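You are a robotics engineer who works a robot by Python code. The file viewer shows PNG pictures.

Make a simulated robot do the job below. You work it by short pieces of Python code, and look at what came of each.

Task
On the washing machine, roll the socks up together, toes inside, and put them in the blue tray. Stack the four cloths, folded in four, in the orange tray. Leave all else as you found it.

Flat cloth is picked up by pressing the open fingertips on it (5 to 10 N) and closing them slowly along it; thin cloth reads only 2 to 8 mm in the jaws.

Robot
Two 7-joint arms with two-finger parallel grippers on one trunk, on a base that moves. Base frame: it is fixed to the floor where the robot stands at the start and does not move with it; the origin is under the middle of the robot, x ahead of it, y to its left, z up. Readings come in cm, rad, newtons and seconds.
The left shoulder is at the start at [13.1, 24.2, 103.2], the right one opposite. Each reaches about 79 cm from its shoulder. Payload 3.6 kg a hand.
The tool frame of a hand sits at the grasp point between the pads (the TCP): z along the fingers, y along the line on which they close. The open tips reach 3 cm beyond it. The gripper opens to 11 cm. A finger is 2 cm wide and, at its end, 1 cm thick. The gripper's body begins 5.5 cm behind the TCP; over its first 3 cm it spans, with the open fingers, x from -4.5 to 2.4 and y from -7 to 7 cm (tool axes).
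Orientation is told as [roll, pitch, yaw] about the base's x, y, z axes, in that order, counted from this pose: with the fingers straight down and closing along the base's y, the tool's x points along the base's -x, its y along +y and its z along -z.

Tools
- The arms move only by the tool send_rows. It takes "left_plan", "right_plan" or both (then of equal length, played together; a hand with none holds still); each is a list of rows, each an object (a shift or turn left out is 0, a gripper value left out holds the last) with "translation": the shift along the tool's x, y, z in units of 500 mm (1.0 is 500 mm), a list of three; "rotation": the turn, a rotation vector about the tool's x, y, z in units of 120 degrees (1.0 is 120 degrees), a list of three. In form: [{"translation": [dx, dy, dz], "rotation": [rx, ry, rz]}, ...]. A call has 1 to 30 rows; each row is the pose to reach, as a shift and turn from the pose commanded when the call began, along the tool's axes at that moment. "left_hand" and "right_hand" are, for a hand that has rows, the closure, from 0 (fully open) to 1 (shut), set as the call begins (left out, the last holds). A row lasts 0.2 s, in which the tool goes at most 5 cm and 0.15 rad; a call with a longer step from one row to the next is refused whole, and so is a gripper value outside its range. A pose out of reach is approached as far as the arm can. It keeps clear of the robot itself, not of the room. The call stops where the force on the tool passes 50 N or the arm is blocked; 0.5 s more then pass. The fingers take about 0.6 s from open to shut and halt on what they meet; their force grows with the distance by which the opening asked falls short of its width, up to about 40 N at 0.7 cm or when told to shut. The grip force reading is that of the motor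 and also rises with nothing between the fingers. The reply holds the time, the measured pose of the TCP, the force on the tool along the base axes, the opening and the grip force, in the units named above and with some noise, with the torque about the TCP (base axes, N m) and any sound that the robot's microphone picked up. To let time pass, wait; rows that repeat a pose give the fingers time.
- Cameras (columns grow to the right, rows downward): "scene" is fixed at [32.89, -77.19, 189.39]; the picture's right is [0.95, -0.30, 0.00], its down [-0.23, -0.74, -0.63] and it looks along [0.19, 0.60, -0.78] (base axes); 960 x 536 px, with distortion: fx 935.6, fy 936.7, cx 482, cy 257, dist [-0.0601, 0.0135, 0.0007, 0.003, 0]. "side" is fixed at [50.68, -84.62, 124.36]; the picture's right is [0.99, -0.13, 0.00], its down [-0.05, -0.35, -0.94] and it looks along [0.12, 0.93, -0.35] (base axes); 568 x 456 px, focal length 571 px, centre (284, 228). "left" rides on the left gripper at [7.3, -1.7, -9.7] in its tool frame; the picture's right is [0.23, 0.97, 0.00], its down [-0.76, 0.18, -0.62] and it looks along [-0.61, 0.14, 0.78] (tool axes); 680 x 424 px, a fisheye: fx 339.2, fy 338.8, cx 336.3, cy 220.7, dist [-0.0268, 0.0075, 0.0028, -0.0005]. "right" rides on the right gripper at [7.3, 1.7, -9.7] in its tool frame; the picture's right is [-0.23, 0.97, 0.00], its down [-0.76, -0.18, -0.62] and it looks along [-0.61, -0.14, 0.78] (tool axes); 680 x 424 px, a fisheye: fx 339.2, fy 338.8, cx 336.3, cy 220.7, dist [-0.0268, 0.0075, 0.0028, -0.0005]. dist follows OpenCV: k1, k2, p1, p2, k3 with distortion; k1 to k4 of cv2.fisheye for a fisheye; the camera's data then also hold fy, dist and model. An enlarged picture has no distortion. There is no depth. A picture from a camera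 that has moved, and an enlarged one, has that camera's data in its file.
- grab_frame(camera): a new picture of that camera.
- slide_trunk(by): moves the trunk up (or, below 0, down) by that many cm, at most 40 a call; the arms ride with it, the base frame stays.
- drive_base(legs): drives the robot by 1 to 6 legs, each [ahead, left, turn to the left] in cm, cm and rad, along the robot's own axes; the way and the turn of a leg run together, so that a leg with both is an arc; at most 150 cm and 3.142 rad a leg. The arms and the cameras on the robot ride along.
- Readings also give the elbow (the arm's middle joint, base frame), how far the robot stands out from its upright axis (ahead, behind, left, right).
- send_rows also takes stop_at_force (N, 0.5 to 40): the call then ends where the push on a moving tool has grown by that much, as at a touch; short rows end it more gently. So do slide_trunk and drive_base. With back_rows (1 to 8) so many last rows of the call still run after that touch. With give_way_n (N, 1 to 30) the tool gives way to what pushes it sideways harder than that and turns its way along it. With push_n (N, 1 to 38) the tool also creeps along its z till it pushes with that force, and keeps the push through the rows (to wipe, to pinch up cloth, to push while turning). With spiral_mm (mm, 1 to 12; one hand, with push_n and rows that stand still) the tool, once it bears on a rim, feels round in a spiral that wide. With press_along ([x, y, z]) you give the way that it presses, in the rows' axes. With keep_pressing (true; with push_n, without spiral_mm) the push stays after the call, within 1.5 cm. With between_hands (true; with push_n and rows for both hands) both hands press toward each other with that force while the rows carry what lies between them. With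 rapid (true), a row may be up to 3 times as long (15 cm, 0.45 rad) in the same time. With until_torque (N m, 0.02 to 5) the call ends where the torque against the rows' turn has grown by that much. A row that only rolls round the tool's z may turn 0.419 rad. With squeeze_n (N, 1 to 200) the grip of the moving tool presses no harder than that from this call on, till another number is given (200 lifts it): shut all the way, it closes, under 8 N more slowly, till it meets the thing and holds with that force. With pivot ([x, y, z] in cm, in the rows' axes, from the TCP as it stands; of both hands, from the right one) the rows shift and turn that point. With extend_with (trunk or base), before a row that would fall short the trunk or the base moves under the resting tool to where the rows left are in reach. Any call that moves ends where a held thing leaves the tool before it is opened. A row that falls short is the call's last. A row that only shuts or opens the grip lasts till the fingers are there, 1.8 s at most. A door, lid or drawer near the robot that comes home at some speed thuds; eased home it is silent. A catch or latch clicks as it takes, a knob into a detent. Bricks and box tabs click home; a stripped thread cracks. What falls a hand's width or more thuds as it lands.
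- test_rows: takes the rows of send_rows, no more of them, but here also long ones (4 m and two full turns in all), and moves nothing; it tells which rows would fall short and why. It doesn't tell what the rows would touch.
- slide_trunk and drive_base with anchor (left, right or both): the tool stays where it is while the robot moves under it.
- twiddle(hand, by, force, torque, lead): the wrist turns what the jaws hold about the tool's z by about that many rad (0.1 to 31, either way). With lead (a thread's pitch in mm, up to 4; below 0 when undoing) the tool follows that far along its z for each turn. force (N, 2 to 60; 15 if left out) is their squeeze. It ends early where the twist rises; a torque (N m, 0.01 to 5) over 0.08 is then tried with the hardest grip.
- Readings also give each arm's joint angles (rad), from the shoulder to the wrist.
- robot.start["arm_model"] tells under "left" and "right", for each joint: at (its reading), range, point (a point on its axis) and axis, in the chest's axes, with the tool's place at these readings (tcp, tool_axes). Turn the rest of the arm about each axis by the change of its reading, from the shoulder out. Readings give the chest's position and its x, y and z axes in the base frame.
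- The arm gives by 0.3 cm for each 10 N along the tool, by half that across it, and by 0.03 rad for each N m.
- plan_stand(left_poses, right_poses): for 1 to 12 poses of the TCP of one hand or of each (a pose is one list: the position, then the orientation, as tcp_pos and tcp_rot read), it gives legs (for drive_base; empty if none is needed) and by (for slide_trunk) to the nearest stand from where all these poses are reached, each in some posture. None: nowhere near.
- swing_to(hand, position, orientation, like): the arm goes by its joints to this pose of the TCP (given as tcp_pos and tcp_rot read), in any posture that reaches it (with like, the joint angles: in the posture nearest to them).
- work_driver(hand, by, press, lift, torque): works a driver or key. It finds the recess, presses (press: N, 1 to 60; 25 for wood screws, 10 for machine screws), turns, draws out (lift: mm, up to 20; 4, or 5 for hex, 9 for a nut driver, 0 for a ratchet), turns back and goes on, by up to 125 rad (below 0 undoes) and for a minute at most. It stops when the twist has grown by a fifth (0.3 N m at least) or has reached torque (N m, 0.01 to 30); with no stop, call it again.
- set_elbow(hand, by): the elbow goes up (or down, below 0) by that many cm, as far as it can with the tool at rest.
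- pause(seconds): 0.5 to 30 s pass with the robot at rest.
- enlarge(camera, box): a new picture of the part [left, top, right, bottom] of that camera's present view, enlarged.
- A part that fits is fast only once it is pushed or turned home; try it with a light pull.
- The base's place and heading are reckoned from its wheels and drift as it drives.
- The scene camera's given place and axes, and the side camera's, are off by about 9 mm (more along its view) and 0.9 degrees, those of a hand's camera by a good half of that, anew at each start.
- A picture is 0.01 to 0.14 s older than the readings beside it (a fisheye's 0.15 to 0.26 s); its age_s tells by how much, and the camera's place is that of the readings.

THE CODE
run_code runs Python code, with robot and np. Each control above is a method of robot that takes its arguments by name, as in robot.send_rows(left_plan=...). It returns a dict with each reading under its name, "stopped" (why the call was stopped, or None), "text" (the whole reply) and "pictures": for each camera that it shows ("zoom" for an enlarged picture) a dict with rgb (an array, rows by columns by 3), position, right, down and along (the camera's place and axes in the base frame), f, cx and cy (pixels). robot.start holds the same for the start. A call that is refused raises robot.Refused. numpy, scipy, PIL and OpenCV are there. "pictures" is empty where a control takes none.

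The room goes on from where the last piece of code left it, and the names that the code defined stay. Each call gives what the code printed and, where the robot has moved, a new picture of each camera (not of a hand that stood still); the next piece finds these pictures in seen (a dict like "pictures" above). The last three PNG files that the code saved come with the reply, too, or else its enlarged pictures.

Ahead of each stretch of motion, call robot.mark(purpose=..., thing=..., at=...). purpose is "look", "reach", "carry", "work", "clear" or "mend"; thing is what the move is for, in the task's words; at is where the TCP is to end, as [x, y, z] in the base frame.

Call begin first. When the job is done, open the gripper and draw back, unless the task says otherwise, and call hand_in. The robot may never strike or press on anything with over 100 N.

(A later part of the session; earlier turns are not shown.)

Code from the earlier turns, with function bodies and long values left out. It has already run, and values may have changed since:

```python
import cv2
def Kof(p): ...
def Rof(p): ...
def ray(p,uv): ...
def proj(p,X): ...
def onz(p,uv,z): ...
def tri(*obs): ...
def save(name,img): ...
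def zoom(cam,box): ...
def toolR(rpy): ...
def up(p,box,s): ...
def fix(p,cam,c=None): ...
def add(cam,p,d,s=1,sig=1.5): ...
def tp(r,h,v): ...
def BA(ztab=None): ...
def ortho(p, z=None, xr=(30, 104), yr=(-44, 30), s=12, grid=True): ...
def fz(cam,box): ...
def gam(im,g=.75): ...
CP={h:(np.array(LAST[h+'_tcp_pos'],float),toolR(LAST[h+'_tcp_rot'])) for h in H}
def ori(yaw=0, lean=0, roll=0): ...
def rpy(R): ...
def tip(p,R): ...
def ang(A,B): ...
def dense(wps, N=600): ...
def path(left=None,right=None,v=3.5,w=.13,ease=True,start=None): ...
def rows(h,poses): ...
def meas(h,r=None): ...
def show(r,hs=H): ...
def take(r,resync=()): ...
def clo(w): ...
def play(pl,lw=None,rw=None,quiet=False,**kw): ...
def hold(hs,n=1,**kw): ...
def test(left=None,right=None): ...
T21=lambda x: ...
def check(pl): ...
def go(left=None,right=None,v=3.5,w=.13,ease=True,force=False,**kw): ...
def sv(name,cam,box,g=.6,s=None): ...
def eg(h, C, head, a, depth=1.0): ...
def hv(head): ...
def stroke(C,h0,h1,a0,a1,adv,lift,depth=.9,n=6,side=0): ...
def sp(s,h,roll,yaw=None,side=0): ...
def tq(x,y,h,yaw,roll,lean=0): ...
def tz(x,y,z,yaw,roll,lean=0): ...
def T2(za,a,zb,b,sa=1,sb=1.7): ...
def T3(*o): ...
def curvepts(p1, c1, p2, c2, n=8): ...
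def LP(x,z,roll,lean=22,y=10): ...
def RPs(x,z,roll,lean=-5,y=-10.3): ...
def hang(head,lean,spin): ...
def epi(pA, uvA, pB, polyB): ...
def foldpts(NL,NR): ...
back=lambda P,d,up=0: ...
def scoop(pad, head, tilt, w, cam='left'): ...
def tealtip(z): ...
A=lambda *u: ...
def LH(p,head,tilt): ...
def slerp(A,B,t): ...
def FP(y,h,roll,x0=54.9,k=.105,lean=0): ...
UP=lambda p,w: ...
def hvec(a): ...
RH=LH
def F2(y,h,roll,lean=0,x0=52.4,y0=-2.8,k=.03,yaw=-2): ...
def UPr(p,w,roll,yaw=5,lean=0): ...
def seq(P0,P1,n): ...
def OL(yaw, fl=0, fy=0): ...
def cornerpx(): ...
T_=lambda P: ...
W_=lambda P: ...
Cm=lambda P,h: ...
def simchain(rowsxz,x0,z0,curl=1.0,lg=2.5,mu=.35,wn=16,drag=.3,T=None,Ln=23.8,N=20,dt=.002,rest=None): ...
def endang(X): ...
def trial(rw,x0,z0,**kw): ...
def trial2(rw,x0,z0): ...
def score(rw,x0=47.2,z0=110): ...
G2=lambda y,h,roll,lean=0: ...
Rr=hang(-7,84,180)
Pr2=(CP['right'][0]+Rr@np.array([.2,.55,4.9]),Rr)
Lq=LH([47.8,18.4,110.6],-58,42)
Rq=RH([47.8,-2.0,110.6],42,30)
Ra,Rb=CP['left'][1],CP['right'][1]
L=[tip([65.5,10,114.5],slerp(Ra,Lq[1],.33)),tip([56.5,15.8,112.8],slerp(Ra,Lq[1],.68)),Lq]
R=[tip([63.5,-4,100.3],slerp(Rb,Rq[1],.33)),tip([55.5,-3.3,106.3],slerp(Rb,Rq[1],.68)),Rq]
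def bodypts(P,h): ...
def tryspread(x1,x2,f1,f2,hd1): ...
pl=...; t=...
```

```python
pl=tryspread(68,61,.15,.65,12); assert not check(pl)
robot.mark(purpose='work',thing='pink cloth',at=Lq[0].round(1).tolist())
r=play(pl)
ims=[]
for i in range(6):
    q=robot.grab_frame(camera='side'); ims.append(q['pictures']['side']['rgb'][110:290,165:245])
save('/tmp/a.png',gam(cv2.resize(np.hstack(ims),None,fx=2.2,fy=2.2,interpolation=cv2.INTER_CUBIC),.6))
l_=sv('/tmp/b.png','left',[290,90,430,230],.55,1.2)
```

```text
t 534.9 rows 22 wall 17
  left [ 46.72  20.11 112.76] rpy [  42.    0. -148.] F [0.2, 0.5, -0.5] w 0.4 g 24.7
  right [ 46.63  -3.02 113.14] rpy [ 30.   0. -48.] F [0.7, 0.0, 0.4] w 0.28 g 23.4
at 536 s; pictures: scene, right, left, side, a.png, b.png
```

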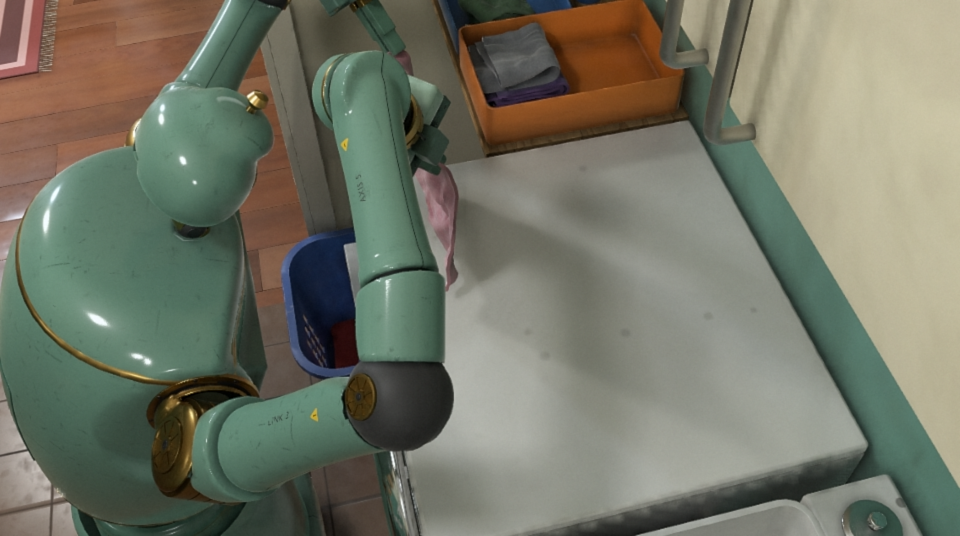

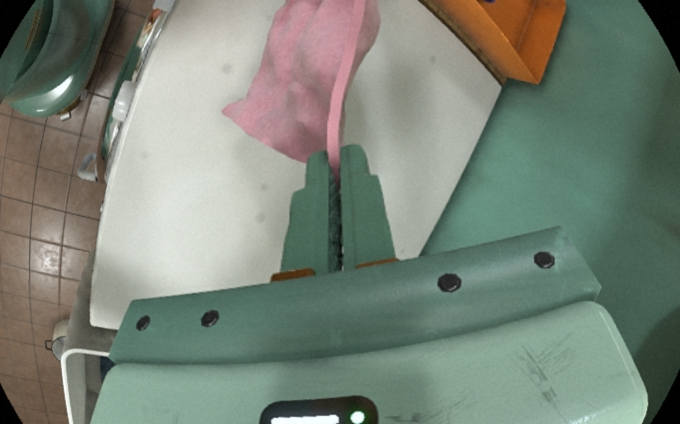

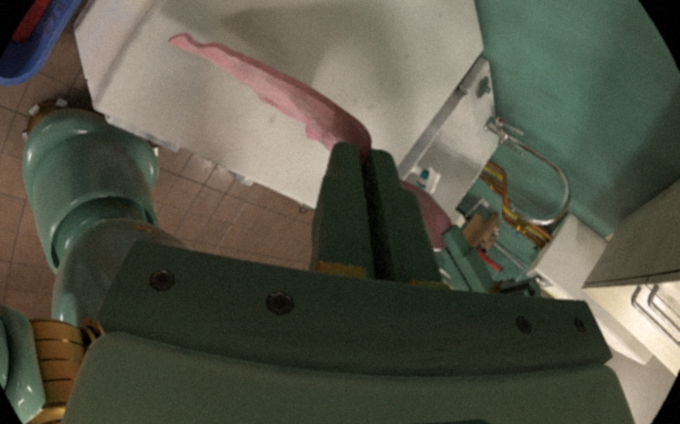

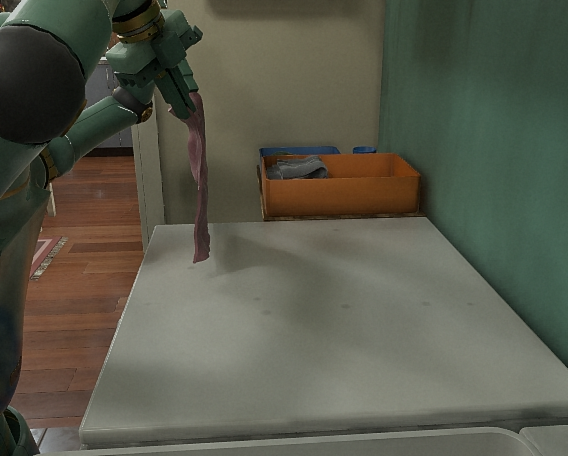

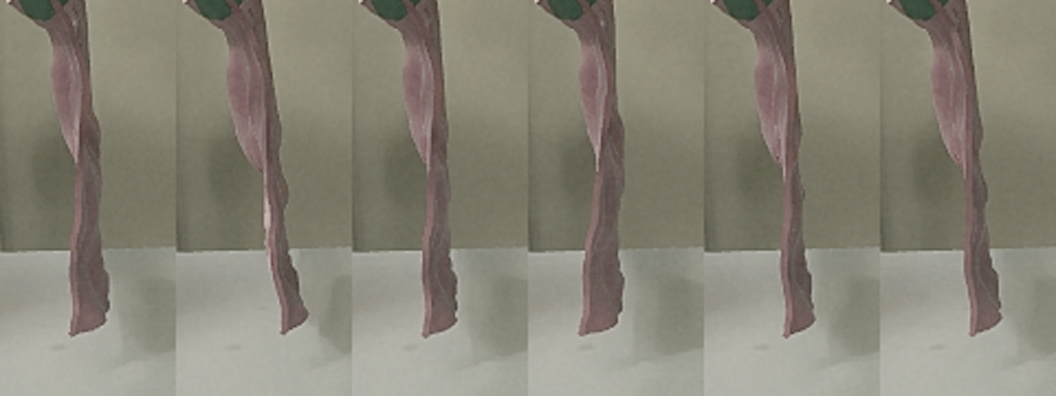

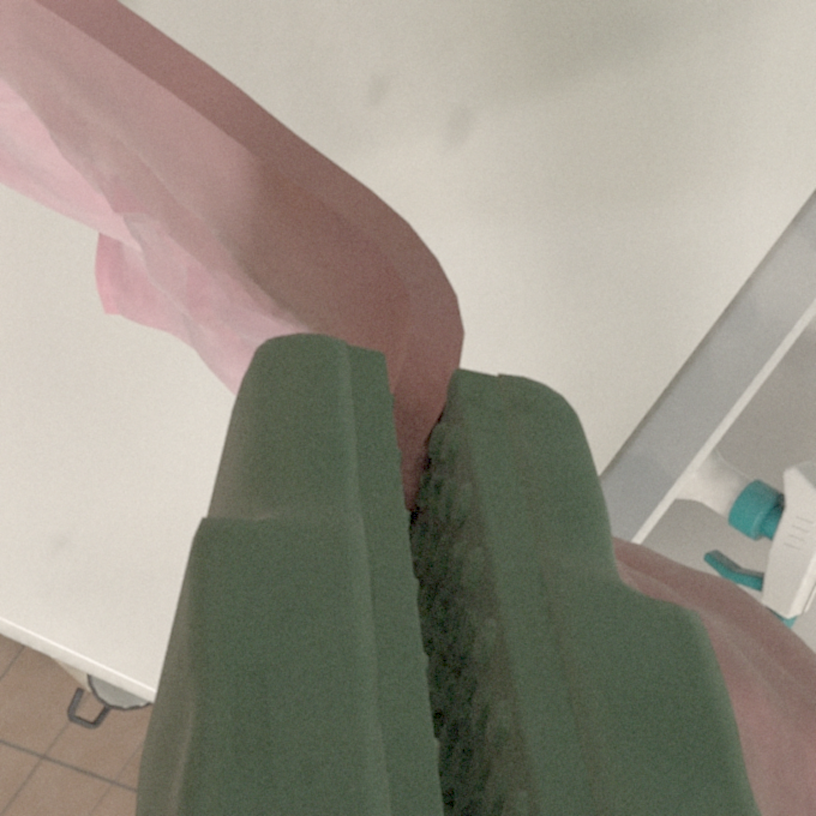

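```python
wp=[(54.3,108.0),(59.2,101.2),(62.3,95.6),(63,94.2),(63,94.2)]
print(trial(wp[:-1],47.8,110.4))
Ls=[LH([x,18.5,z],-58,tt) for (x,z),tt in zip(wp,(41,38,36,35,35))]
Rs=[RH([x,-2.1,z],42,30) for (x,z) in wp]
pl={'left':Ls,'right':Rs}; t=check(pl); print(t)
if not t:
    robot.mark(purpose='work',thing='pink cloth',at=Ls[-1][0].round(1).tolist())
    r=play(pl,rapid=True)
    p=fix(robot.grab_frame(camera='scene')['pictures']['scene'],'scene')
    save('/tmp/b.png',gam(ortho(p,xr=(38,72),yr=(-14,28),s=22),.65))
    a_=sv('/tmp/c.png','side',[180,170,340,300],.55)
```

```text
['ok50', 'ok50', 'ok50', 'ok50', 'T51', 'ok50']
None
t 537.9 rows 5 wall 5
  left [62.13 19.94 96.62] rpy [  35.    0. -148.] F [-0.1, 0.1, -0.1] w 0.4 g 24.4
  right [61.87 -3.13 96.67] rpy [ 30.   0. -48.] F [0.4, -0.2, 0.6] w 0.28 g 23.6
at 538 s; pictures: scene, right, left, side, b.png, c.png
```

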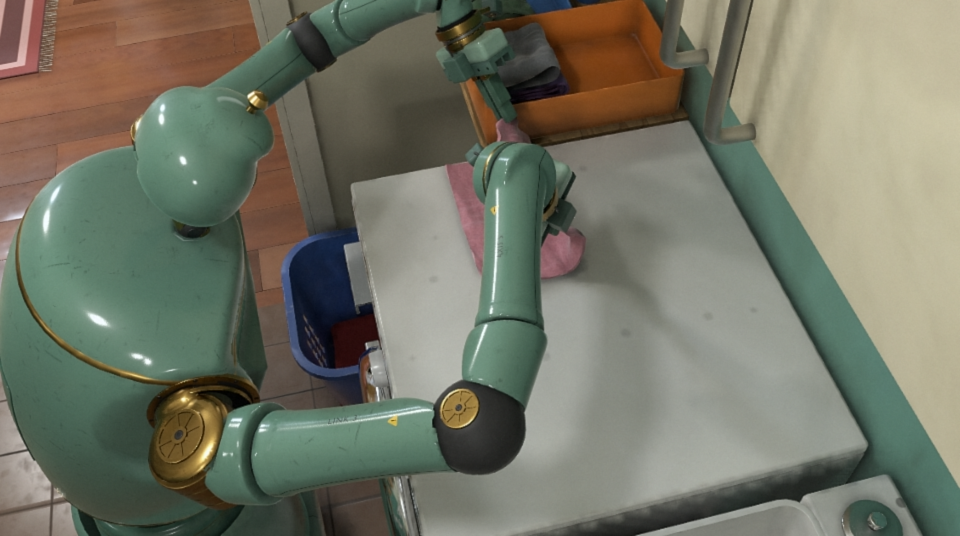

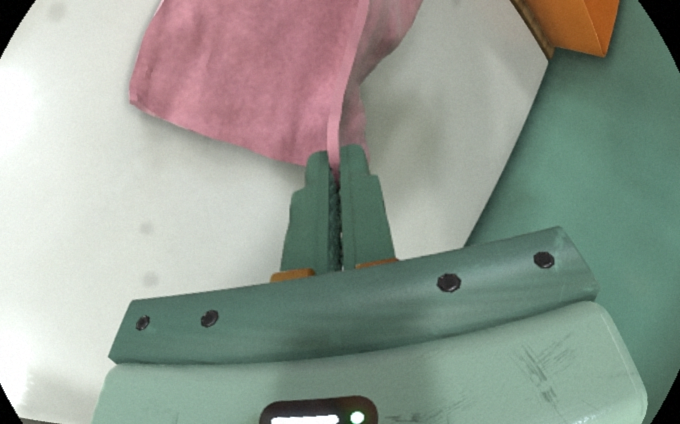

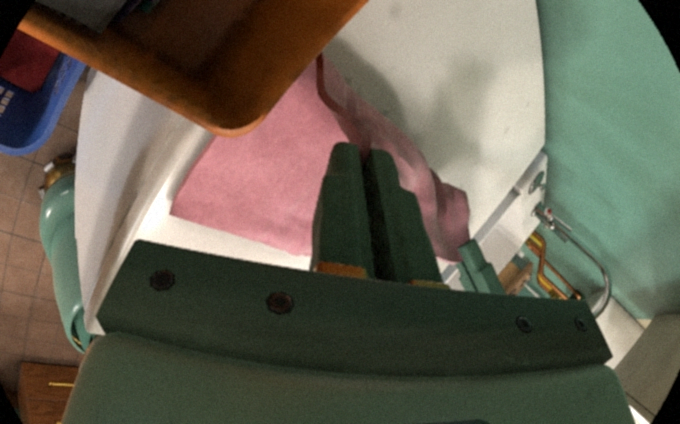

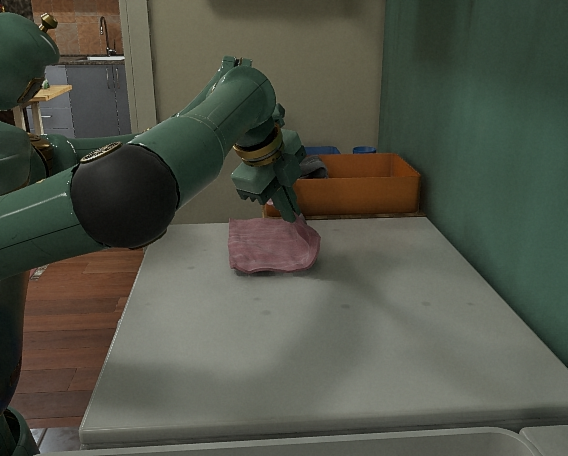

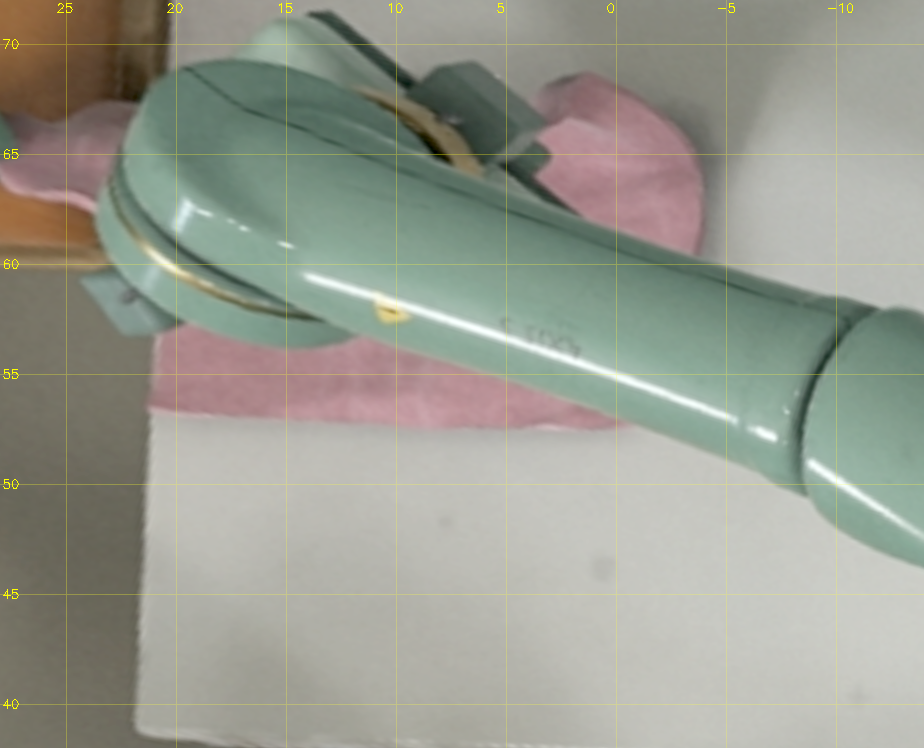

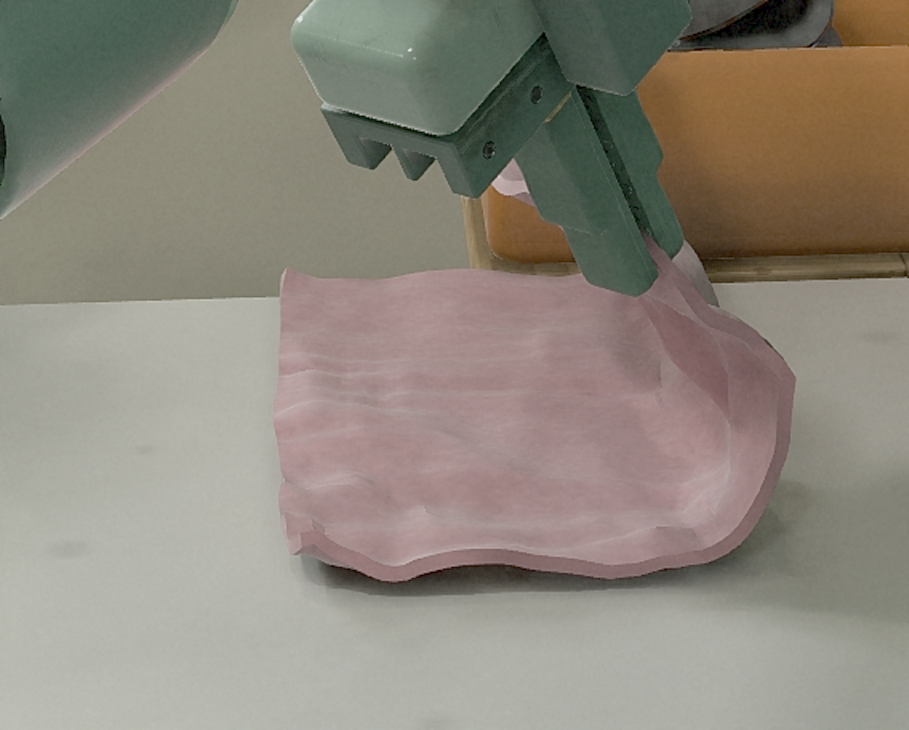

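```python
b_=sv('/tmp/b.png','right',[100,0,400,200],.6,1.3)
pL=fix(seen['left'],'left'); pR=fix(seen['right'],'right')
print('NR',tri((pR,(129,101)),(a_,(297/1.6,552/1.6))))
print('NL',tri((pL,(171,213)),(a_,(286/1.6,270/1.6)),(p,(446,165))))
l_=sv('/tmp/a.png','scene',[480,100,540,155],.65)
```

```text
NR (array([53.07, -3.  , 86.  ]), array([0.27, 0.27]))
NL (array([53.4 , 20.34, 85.94]), array([0.04, 0.04, 0.07]))
at 538 s; pictures: b.png, a.png
```

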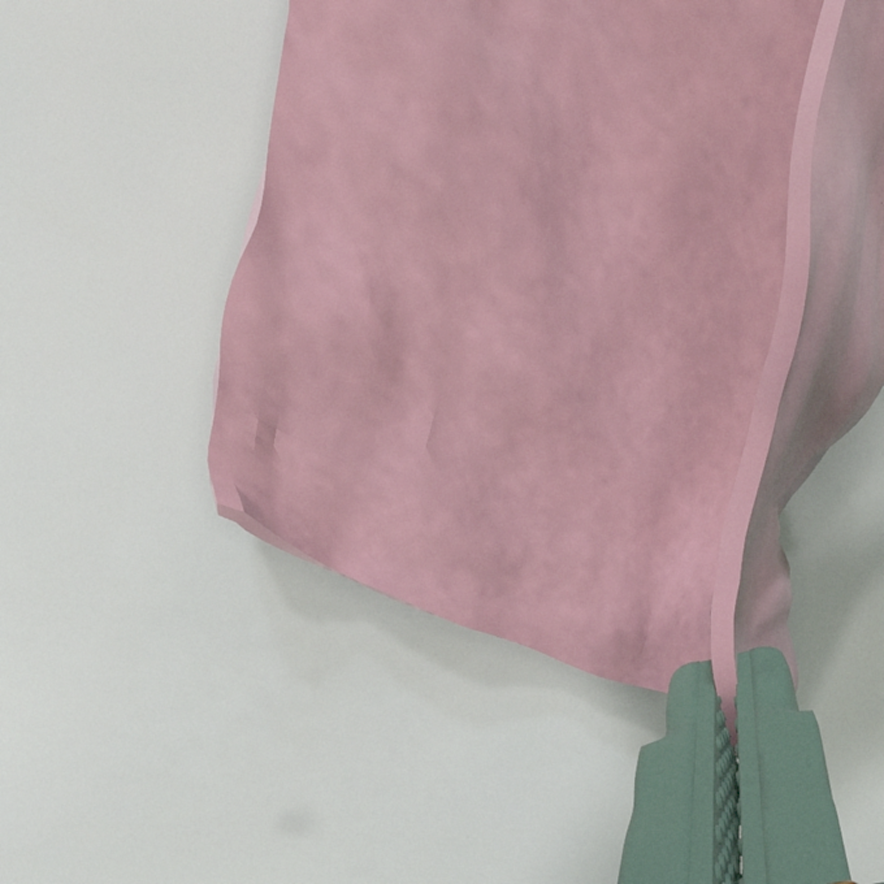

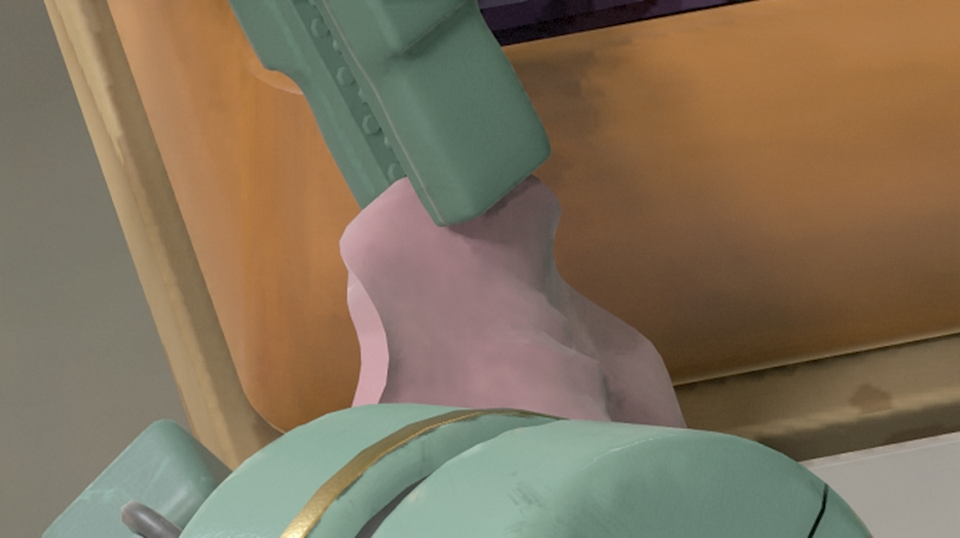

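```python
NL=(53.2,20.4);NR=(52.7,-3.4)
fl,fr,a=foldpts(NL,NR)
L=[LH(fl(6.3,1.8,7.5),-53,40),LH(fl(3.3,1.7,4.8),-50,44),LH(fl(1.4,1.7,2.1),-47,48)]
R=[RH(fr(6.5,1.3,7.5),38,35),RH(fr(3.5,1.25,4.8),35,40),RH(fr(1.5,1.25,2.1),32,45)]
pl=path(L,R,v=2.1); t=check(pl); print(t,[round(float(np.linalg.norm(T_(a)-T_(b))),1) for a,b in zip(pl['left'],pl['right'])])
if not t:
    robot.mark(purpose='work',thing='pink cloth',at=L[-1][0].round(1).tolist())
    r=play(pl)
    p=fix(robot.grab_frame(camera='scene')['pictures']['scene'],'scene')
    save('/tmp/b.png',gam(ortho(p,xr=(38,72),yr=(-14,28),s=22),.65))
    a_=sv('/tmp/c.png','side',[195,190,325,300],.55)
```

```text
None [20.6, 20.7, 20.7, 20.8, 20.9, 20.9, 20.9]
t 539.9 rows 7 wall 6
  left [53.03 20.31 89.02] rpy [  48.    0. -137.] F [0.0, 0.5, 0.0] w 0.37 g 24.3
  right [52.43 -3.32 88.99] rpy [ 45.   0. -58.] F [1.2, -0.3, 0.6] w 0.28 g 24.0
at 540 s; pictures: scene, right, left, side, b.png, c.png
```

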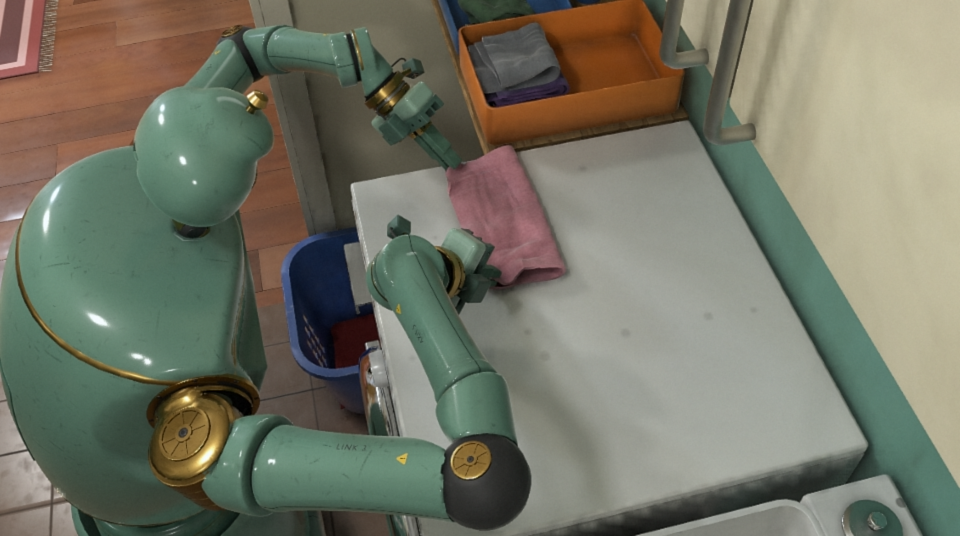

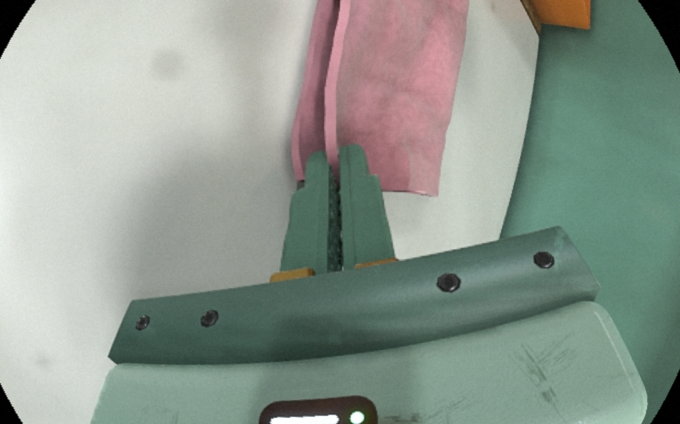

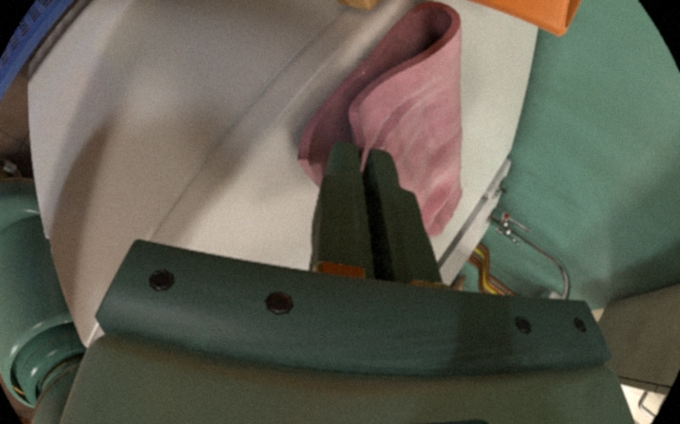

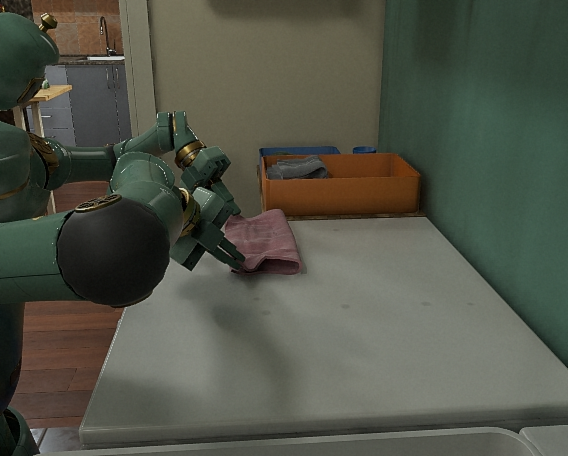

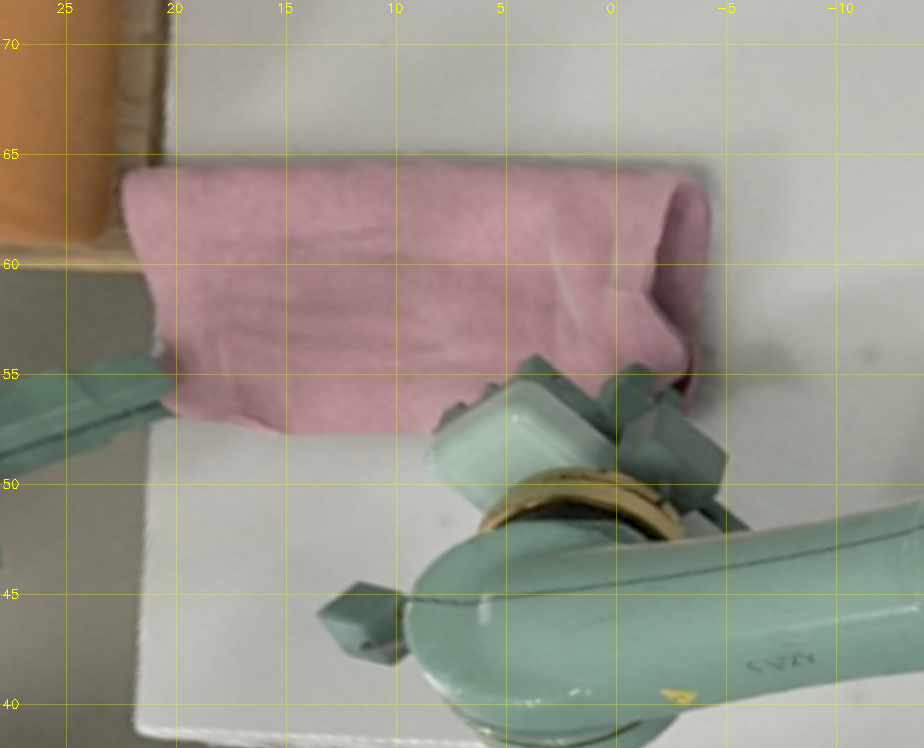

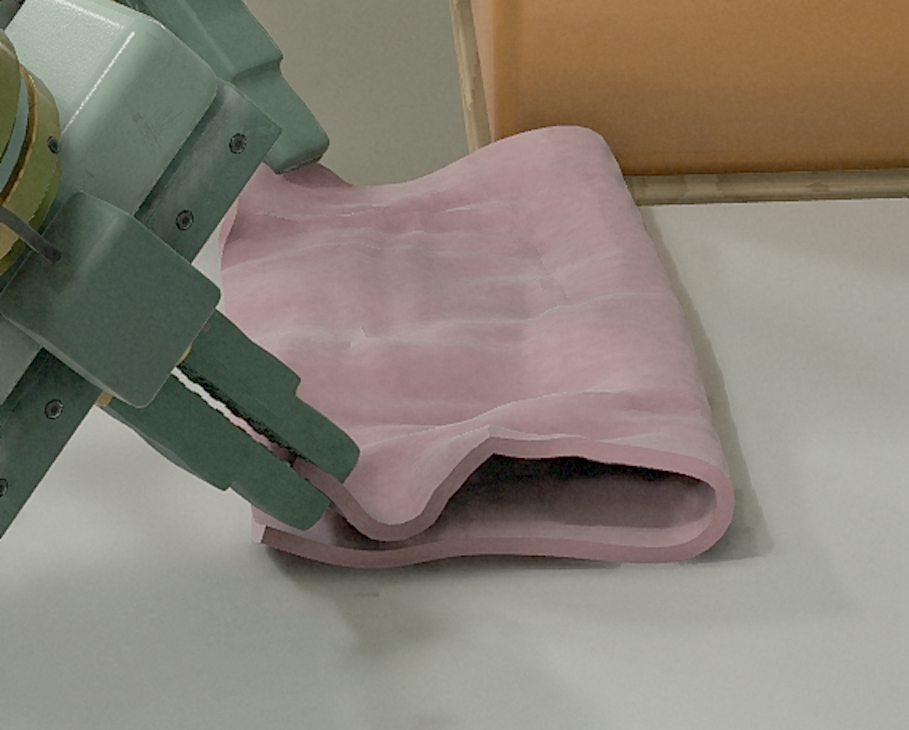

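```python
PL,PR=CP['left'],CP['right']
robot.mark(purpose='clear',thing='pink cloth',at=back(PL,4.5,.6)[0].round(1).tolist())
r=play({'left':[back(PL,0.0,.35),back(PL,.5,.6)],'right':[back(PR,0,.35),back(PR,.5,.6)]},lw=2.6,rw=2.6,squeeze_n=200)
r=go(left=[back(PL,4.8,.6)],right=[back(PR,5,.6)],v=2.5,lw=4.6,rw=5)
p=fix(robot.grab_frame(camera='scene')['pictures']['scene'],'scene')
save('/tmp/b.png',gam(ortho(p,xr=(38,72),yr=(-14,28),s=22),.65))
a_=sv('/tmp/c.png','side',[195,190,325,300],.55)
l_=sv('/tmp/a.png','left',[250,0,470,240],.55,1.3)
```

```text
t 540.8 rows 2 wall 2
  left [52.8  20.57 89.91] rpy [  48.    0. -137.] F [0.1, 0.3, 0.0] w 2.57 g 0.1
  right [52.08 -3.55 90.01] rpy [ 45.   0. -58.] F [0.8, -0.4, 0.3] w 2.57 g 0.0
t 541.7 rows 3 wall 2
  left [50.57 22.9  92.86] rpy [  48.    0. -137.] F [-0.1, 0.3, -0.1] w 4.59 g 0.2
  right [49.31 -5.25 93.2 ] rpy [ 45.  -0. -58.] F [1.0, -0.3, 0.3] w 4.99 g 0.0
at 542 s; pictures: scene, right, left, side, b.png, c.png, a.png
```

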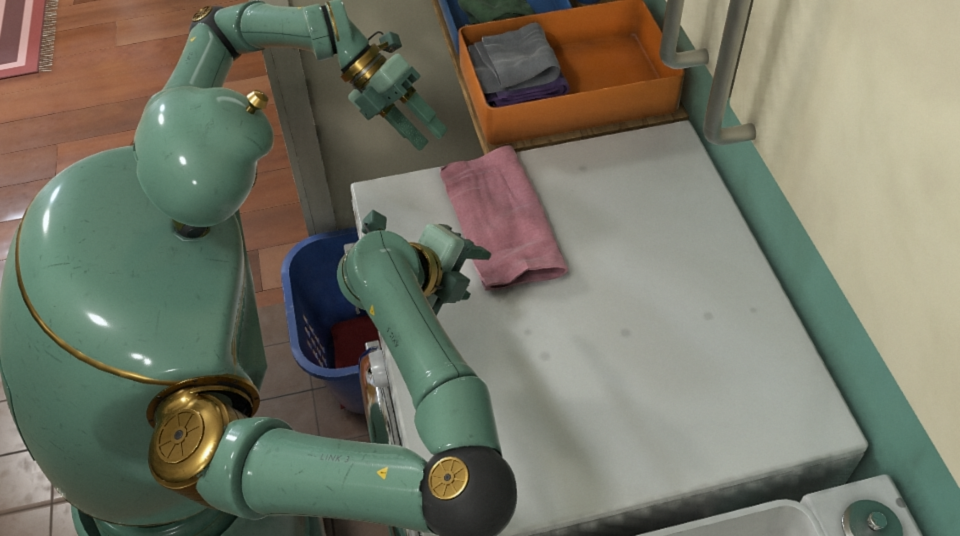

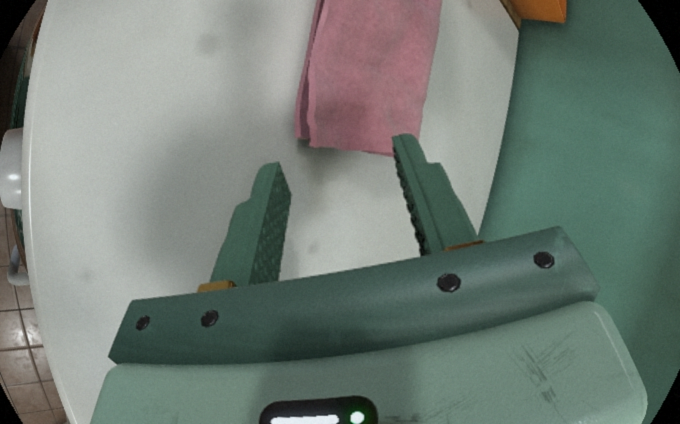

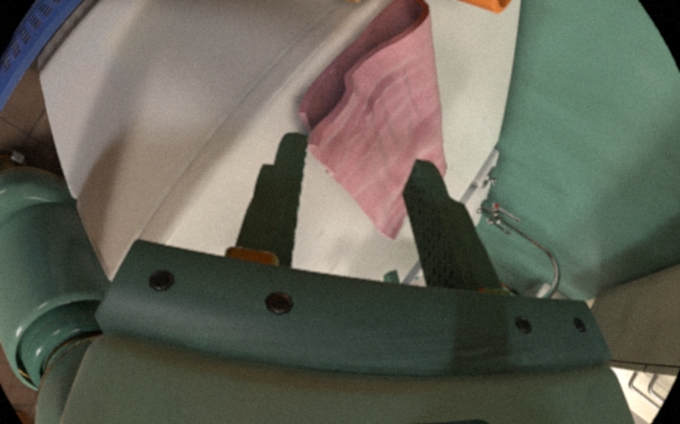

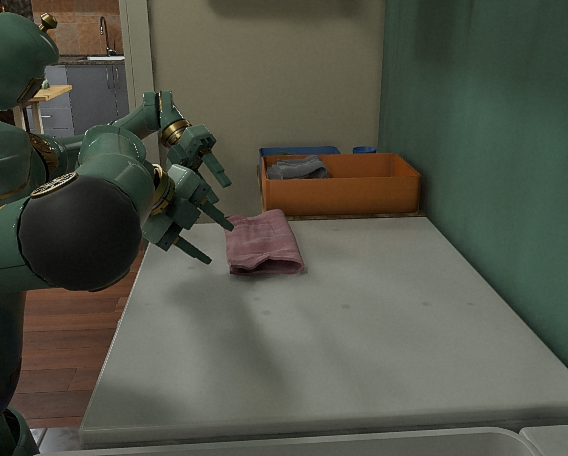

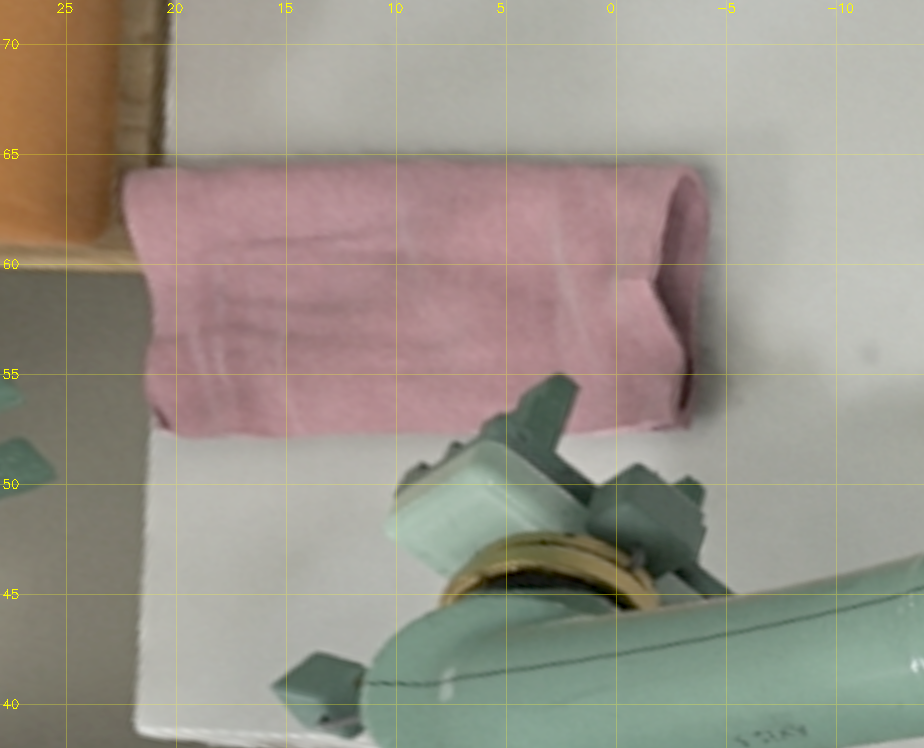

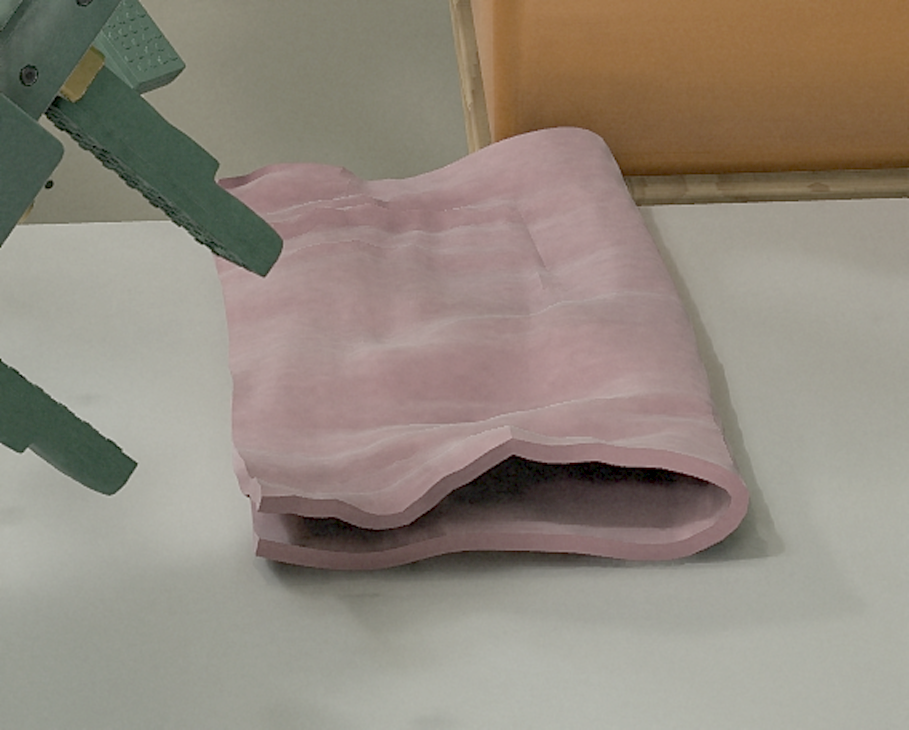

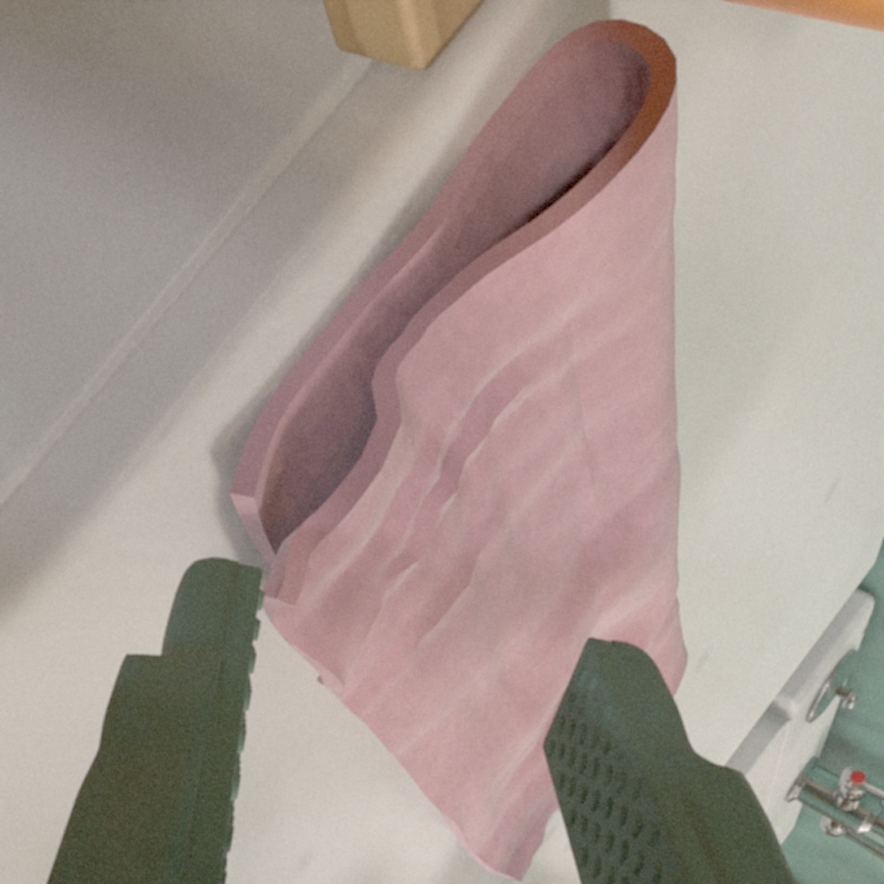

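```python
Rp=ori(-1,0,6)
L=[tip([53,18.5,96],ori(-108,0,31)),tip([55.4,9,97],ori(-56,0,14)),tip([56,-.5,93.5],ori(-9,0,7)),tip([56,-2.0,89.8],Rp)]
R=[RH([47,-10,95.5],31,37),RH([44.3,-19,97.5],30,29),RH([43,-26,98],30,23),RH([43,-28,98],30,21)]
robot.mark(purpose='reach',thing='pink cloth',at=[56,-2.3,88.4])
r=go(left=L,right=R,v=4,w=.145,rw=9)
pL=fix(robot.grab_frame(camera='left')['pictures']['left'],'left')
save('/tmp/b.png',gam(ortho(pL,xr=(46,68),yr=(-12,24),s=24),.6))
a_=sv('/tmp/c.png','side',[195,200,325,300],.55)
```

```text
t 546.0 rows 19 wall 4
  left [55.89 -2.35 92.68] rpy [ 6. -0. -1.] F [0.0, 0.1, 0.3] w 4.59 g 0.1
  right [ 42.05 -28.59 100.69] rpy [ 21.   0. -60.] F [0.4, -0.2, 0.1] w 8.99 g 0.0
at 546 s; pictures: scene, right, left, side, b.png, c.png
```

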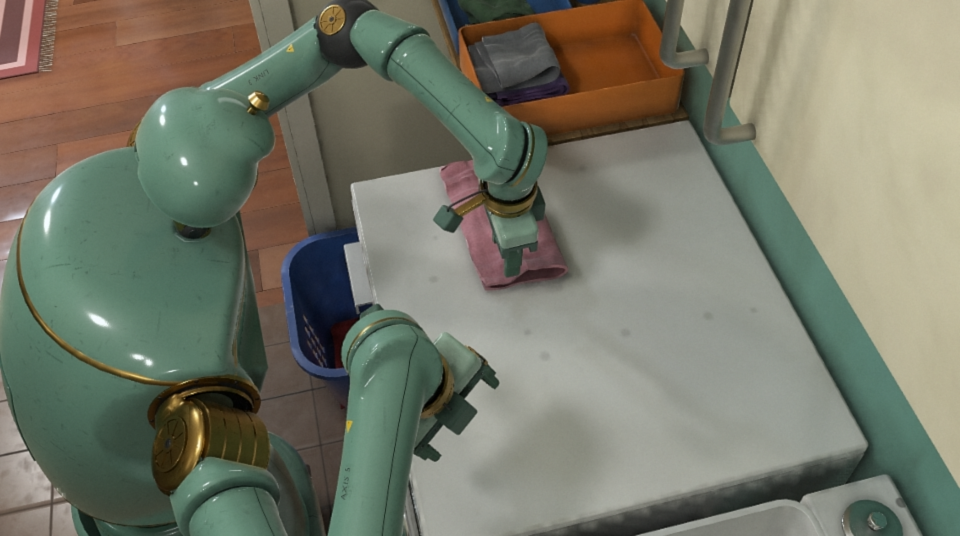

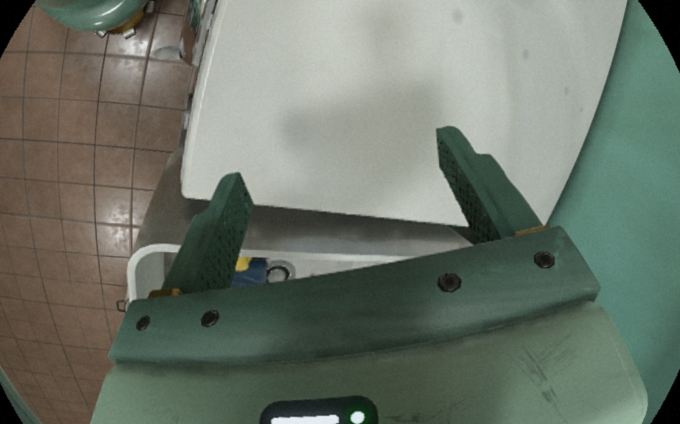

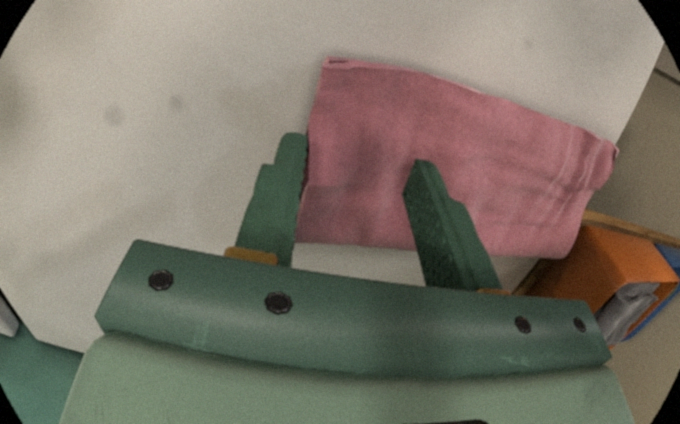

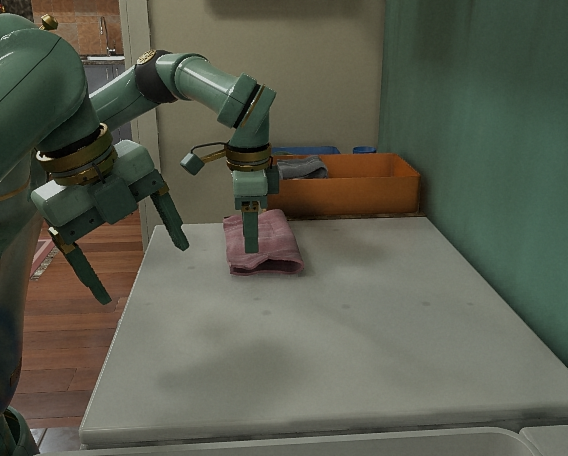

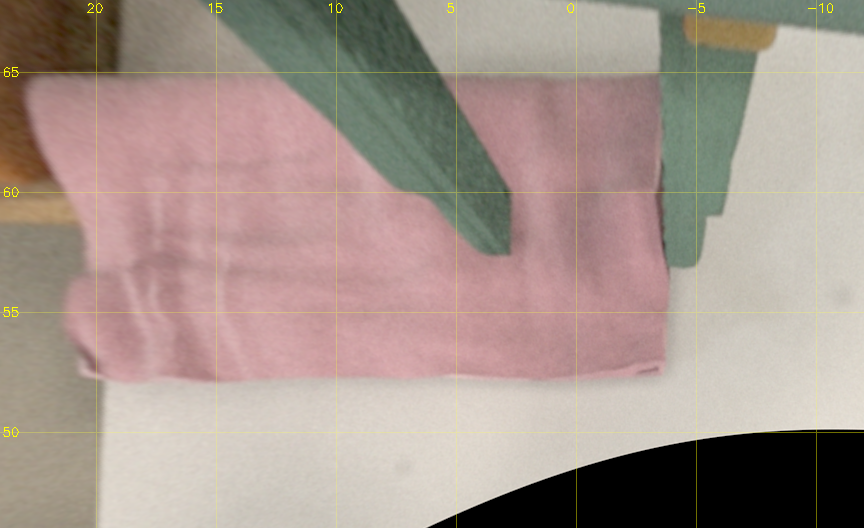

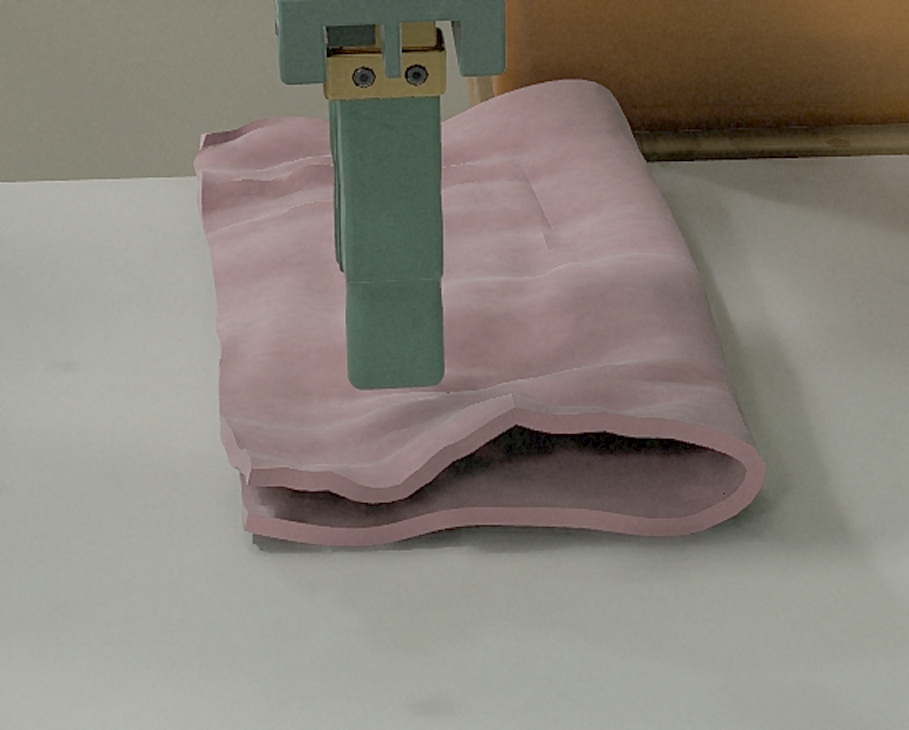

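```python
r=go(left=[tip([56,-2.3,85.9],Rp)],v=2)
r=play({'left':[tip([56,-2.3,85.35],Rp)]*3},push_n=6)
r=hold(['left'],5,lw=0,push_n=6,squeeze_n=22)
a_=sv('/tmp/c.png','side',[195,200,325,300],.55)
l_=sv('/tmp/b.png','left',[220,40,480,260],.6)
p=fix(robot.grab_frame(camera='scene')['pictures']['scene'],'scene')
save('/tmp/a.png',gam(ortho(p,xr=(38,72),yr=(-14,28),s=22),.65))
```

```text
t 546.9 rows 3 wall 1
  left [55.96 -2.54 88.76] rpy [ 6. -0. -1.] F [-0.2, 0.3, 0.3] w 4.59 g 0.0
t 547.8 rows 3 wall 3
  left [55.9  -2.6  88.07] rpy [ 6. -0. -1.] F [0.0, -1.0, 5.9] w 4.59 g 0.1
t 550.6 rows 5 wall 9
  left [55.92 -2.57 88.2 ] rpy [ 6. -0. -1.] F [-0.9, 0.6, 5.9] w 1.08 g 19.9
at 551 s; pictures: scene, left, side, c.png, b.png, a.png
```

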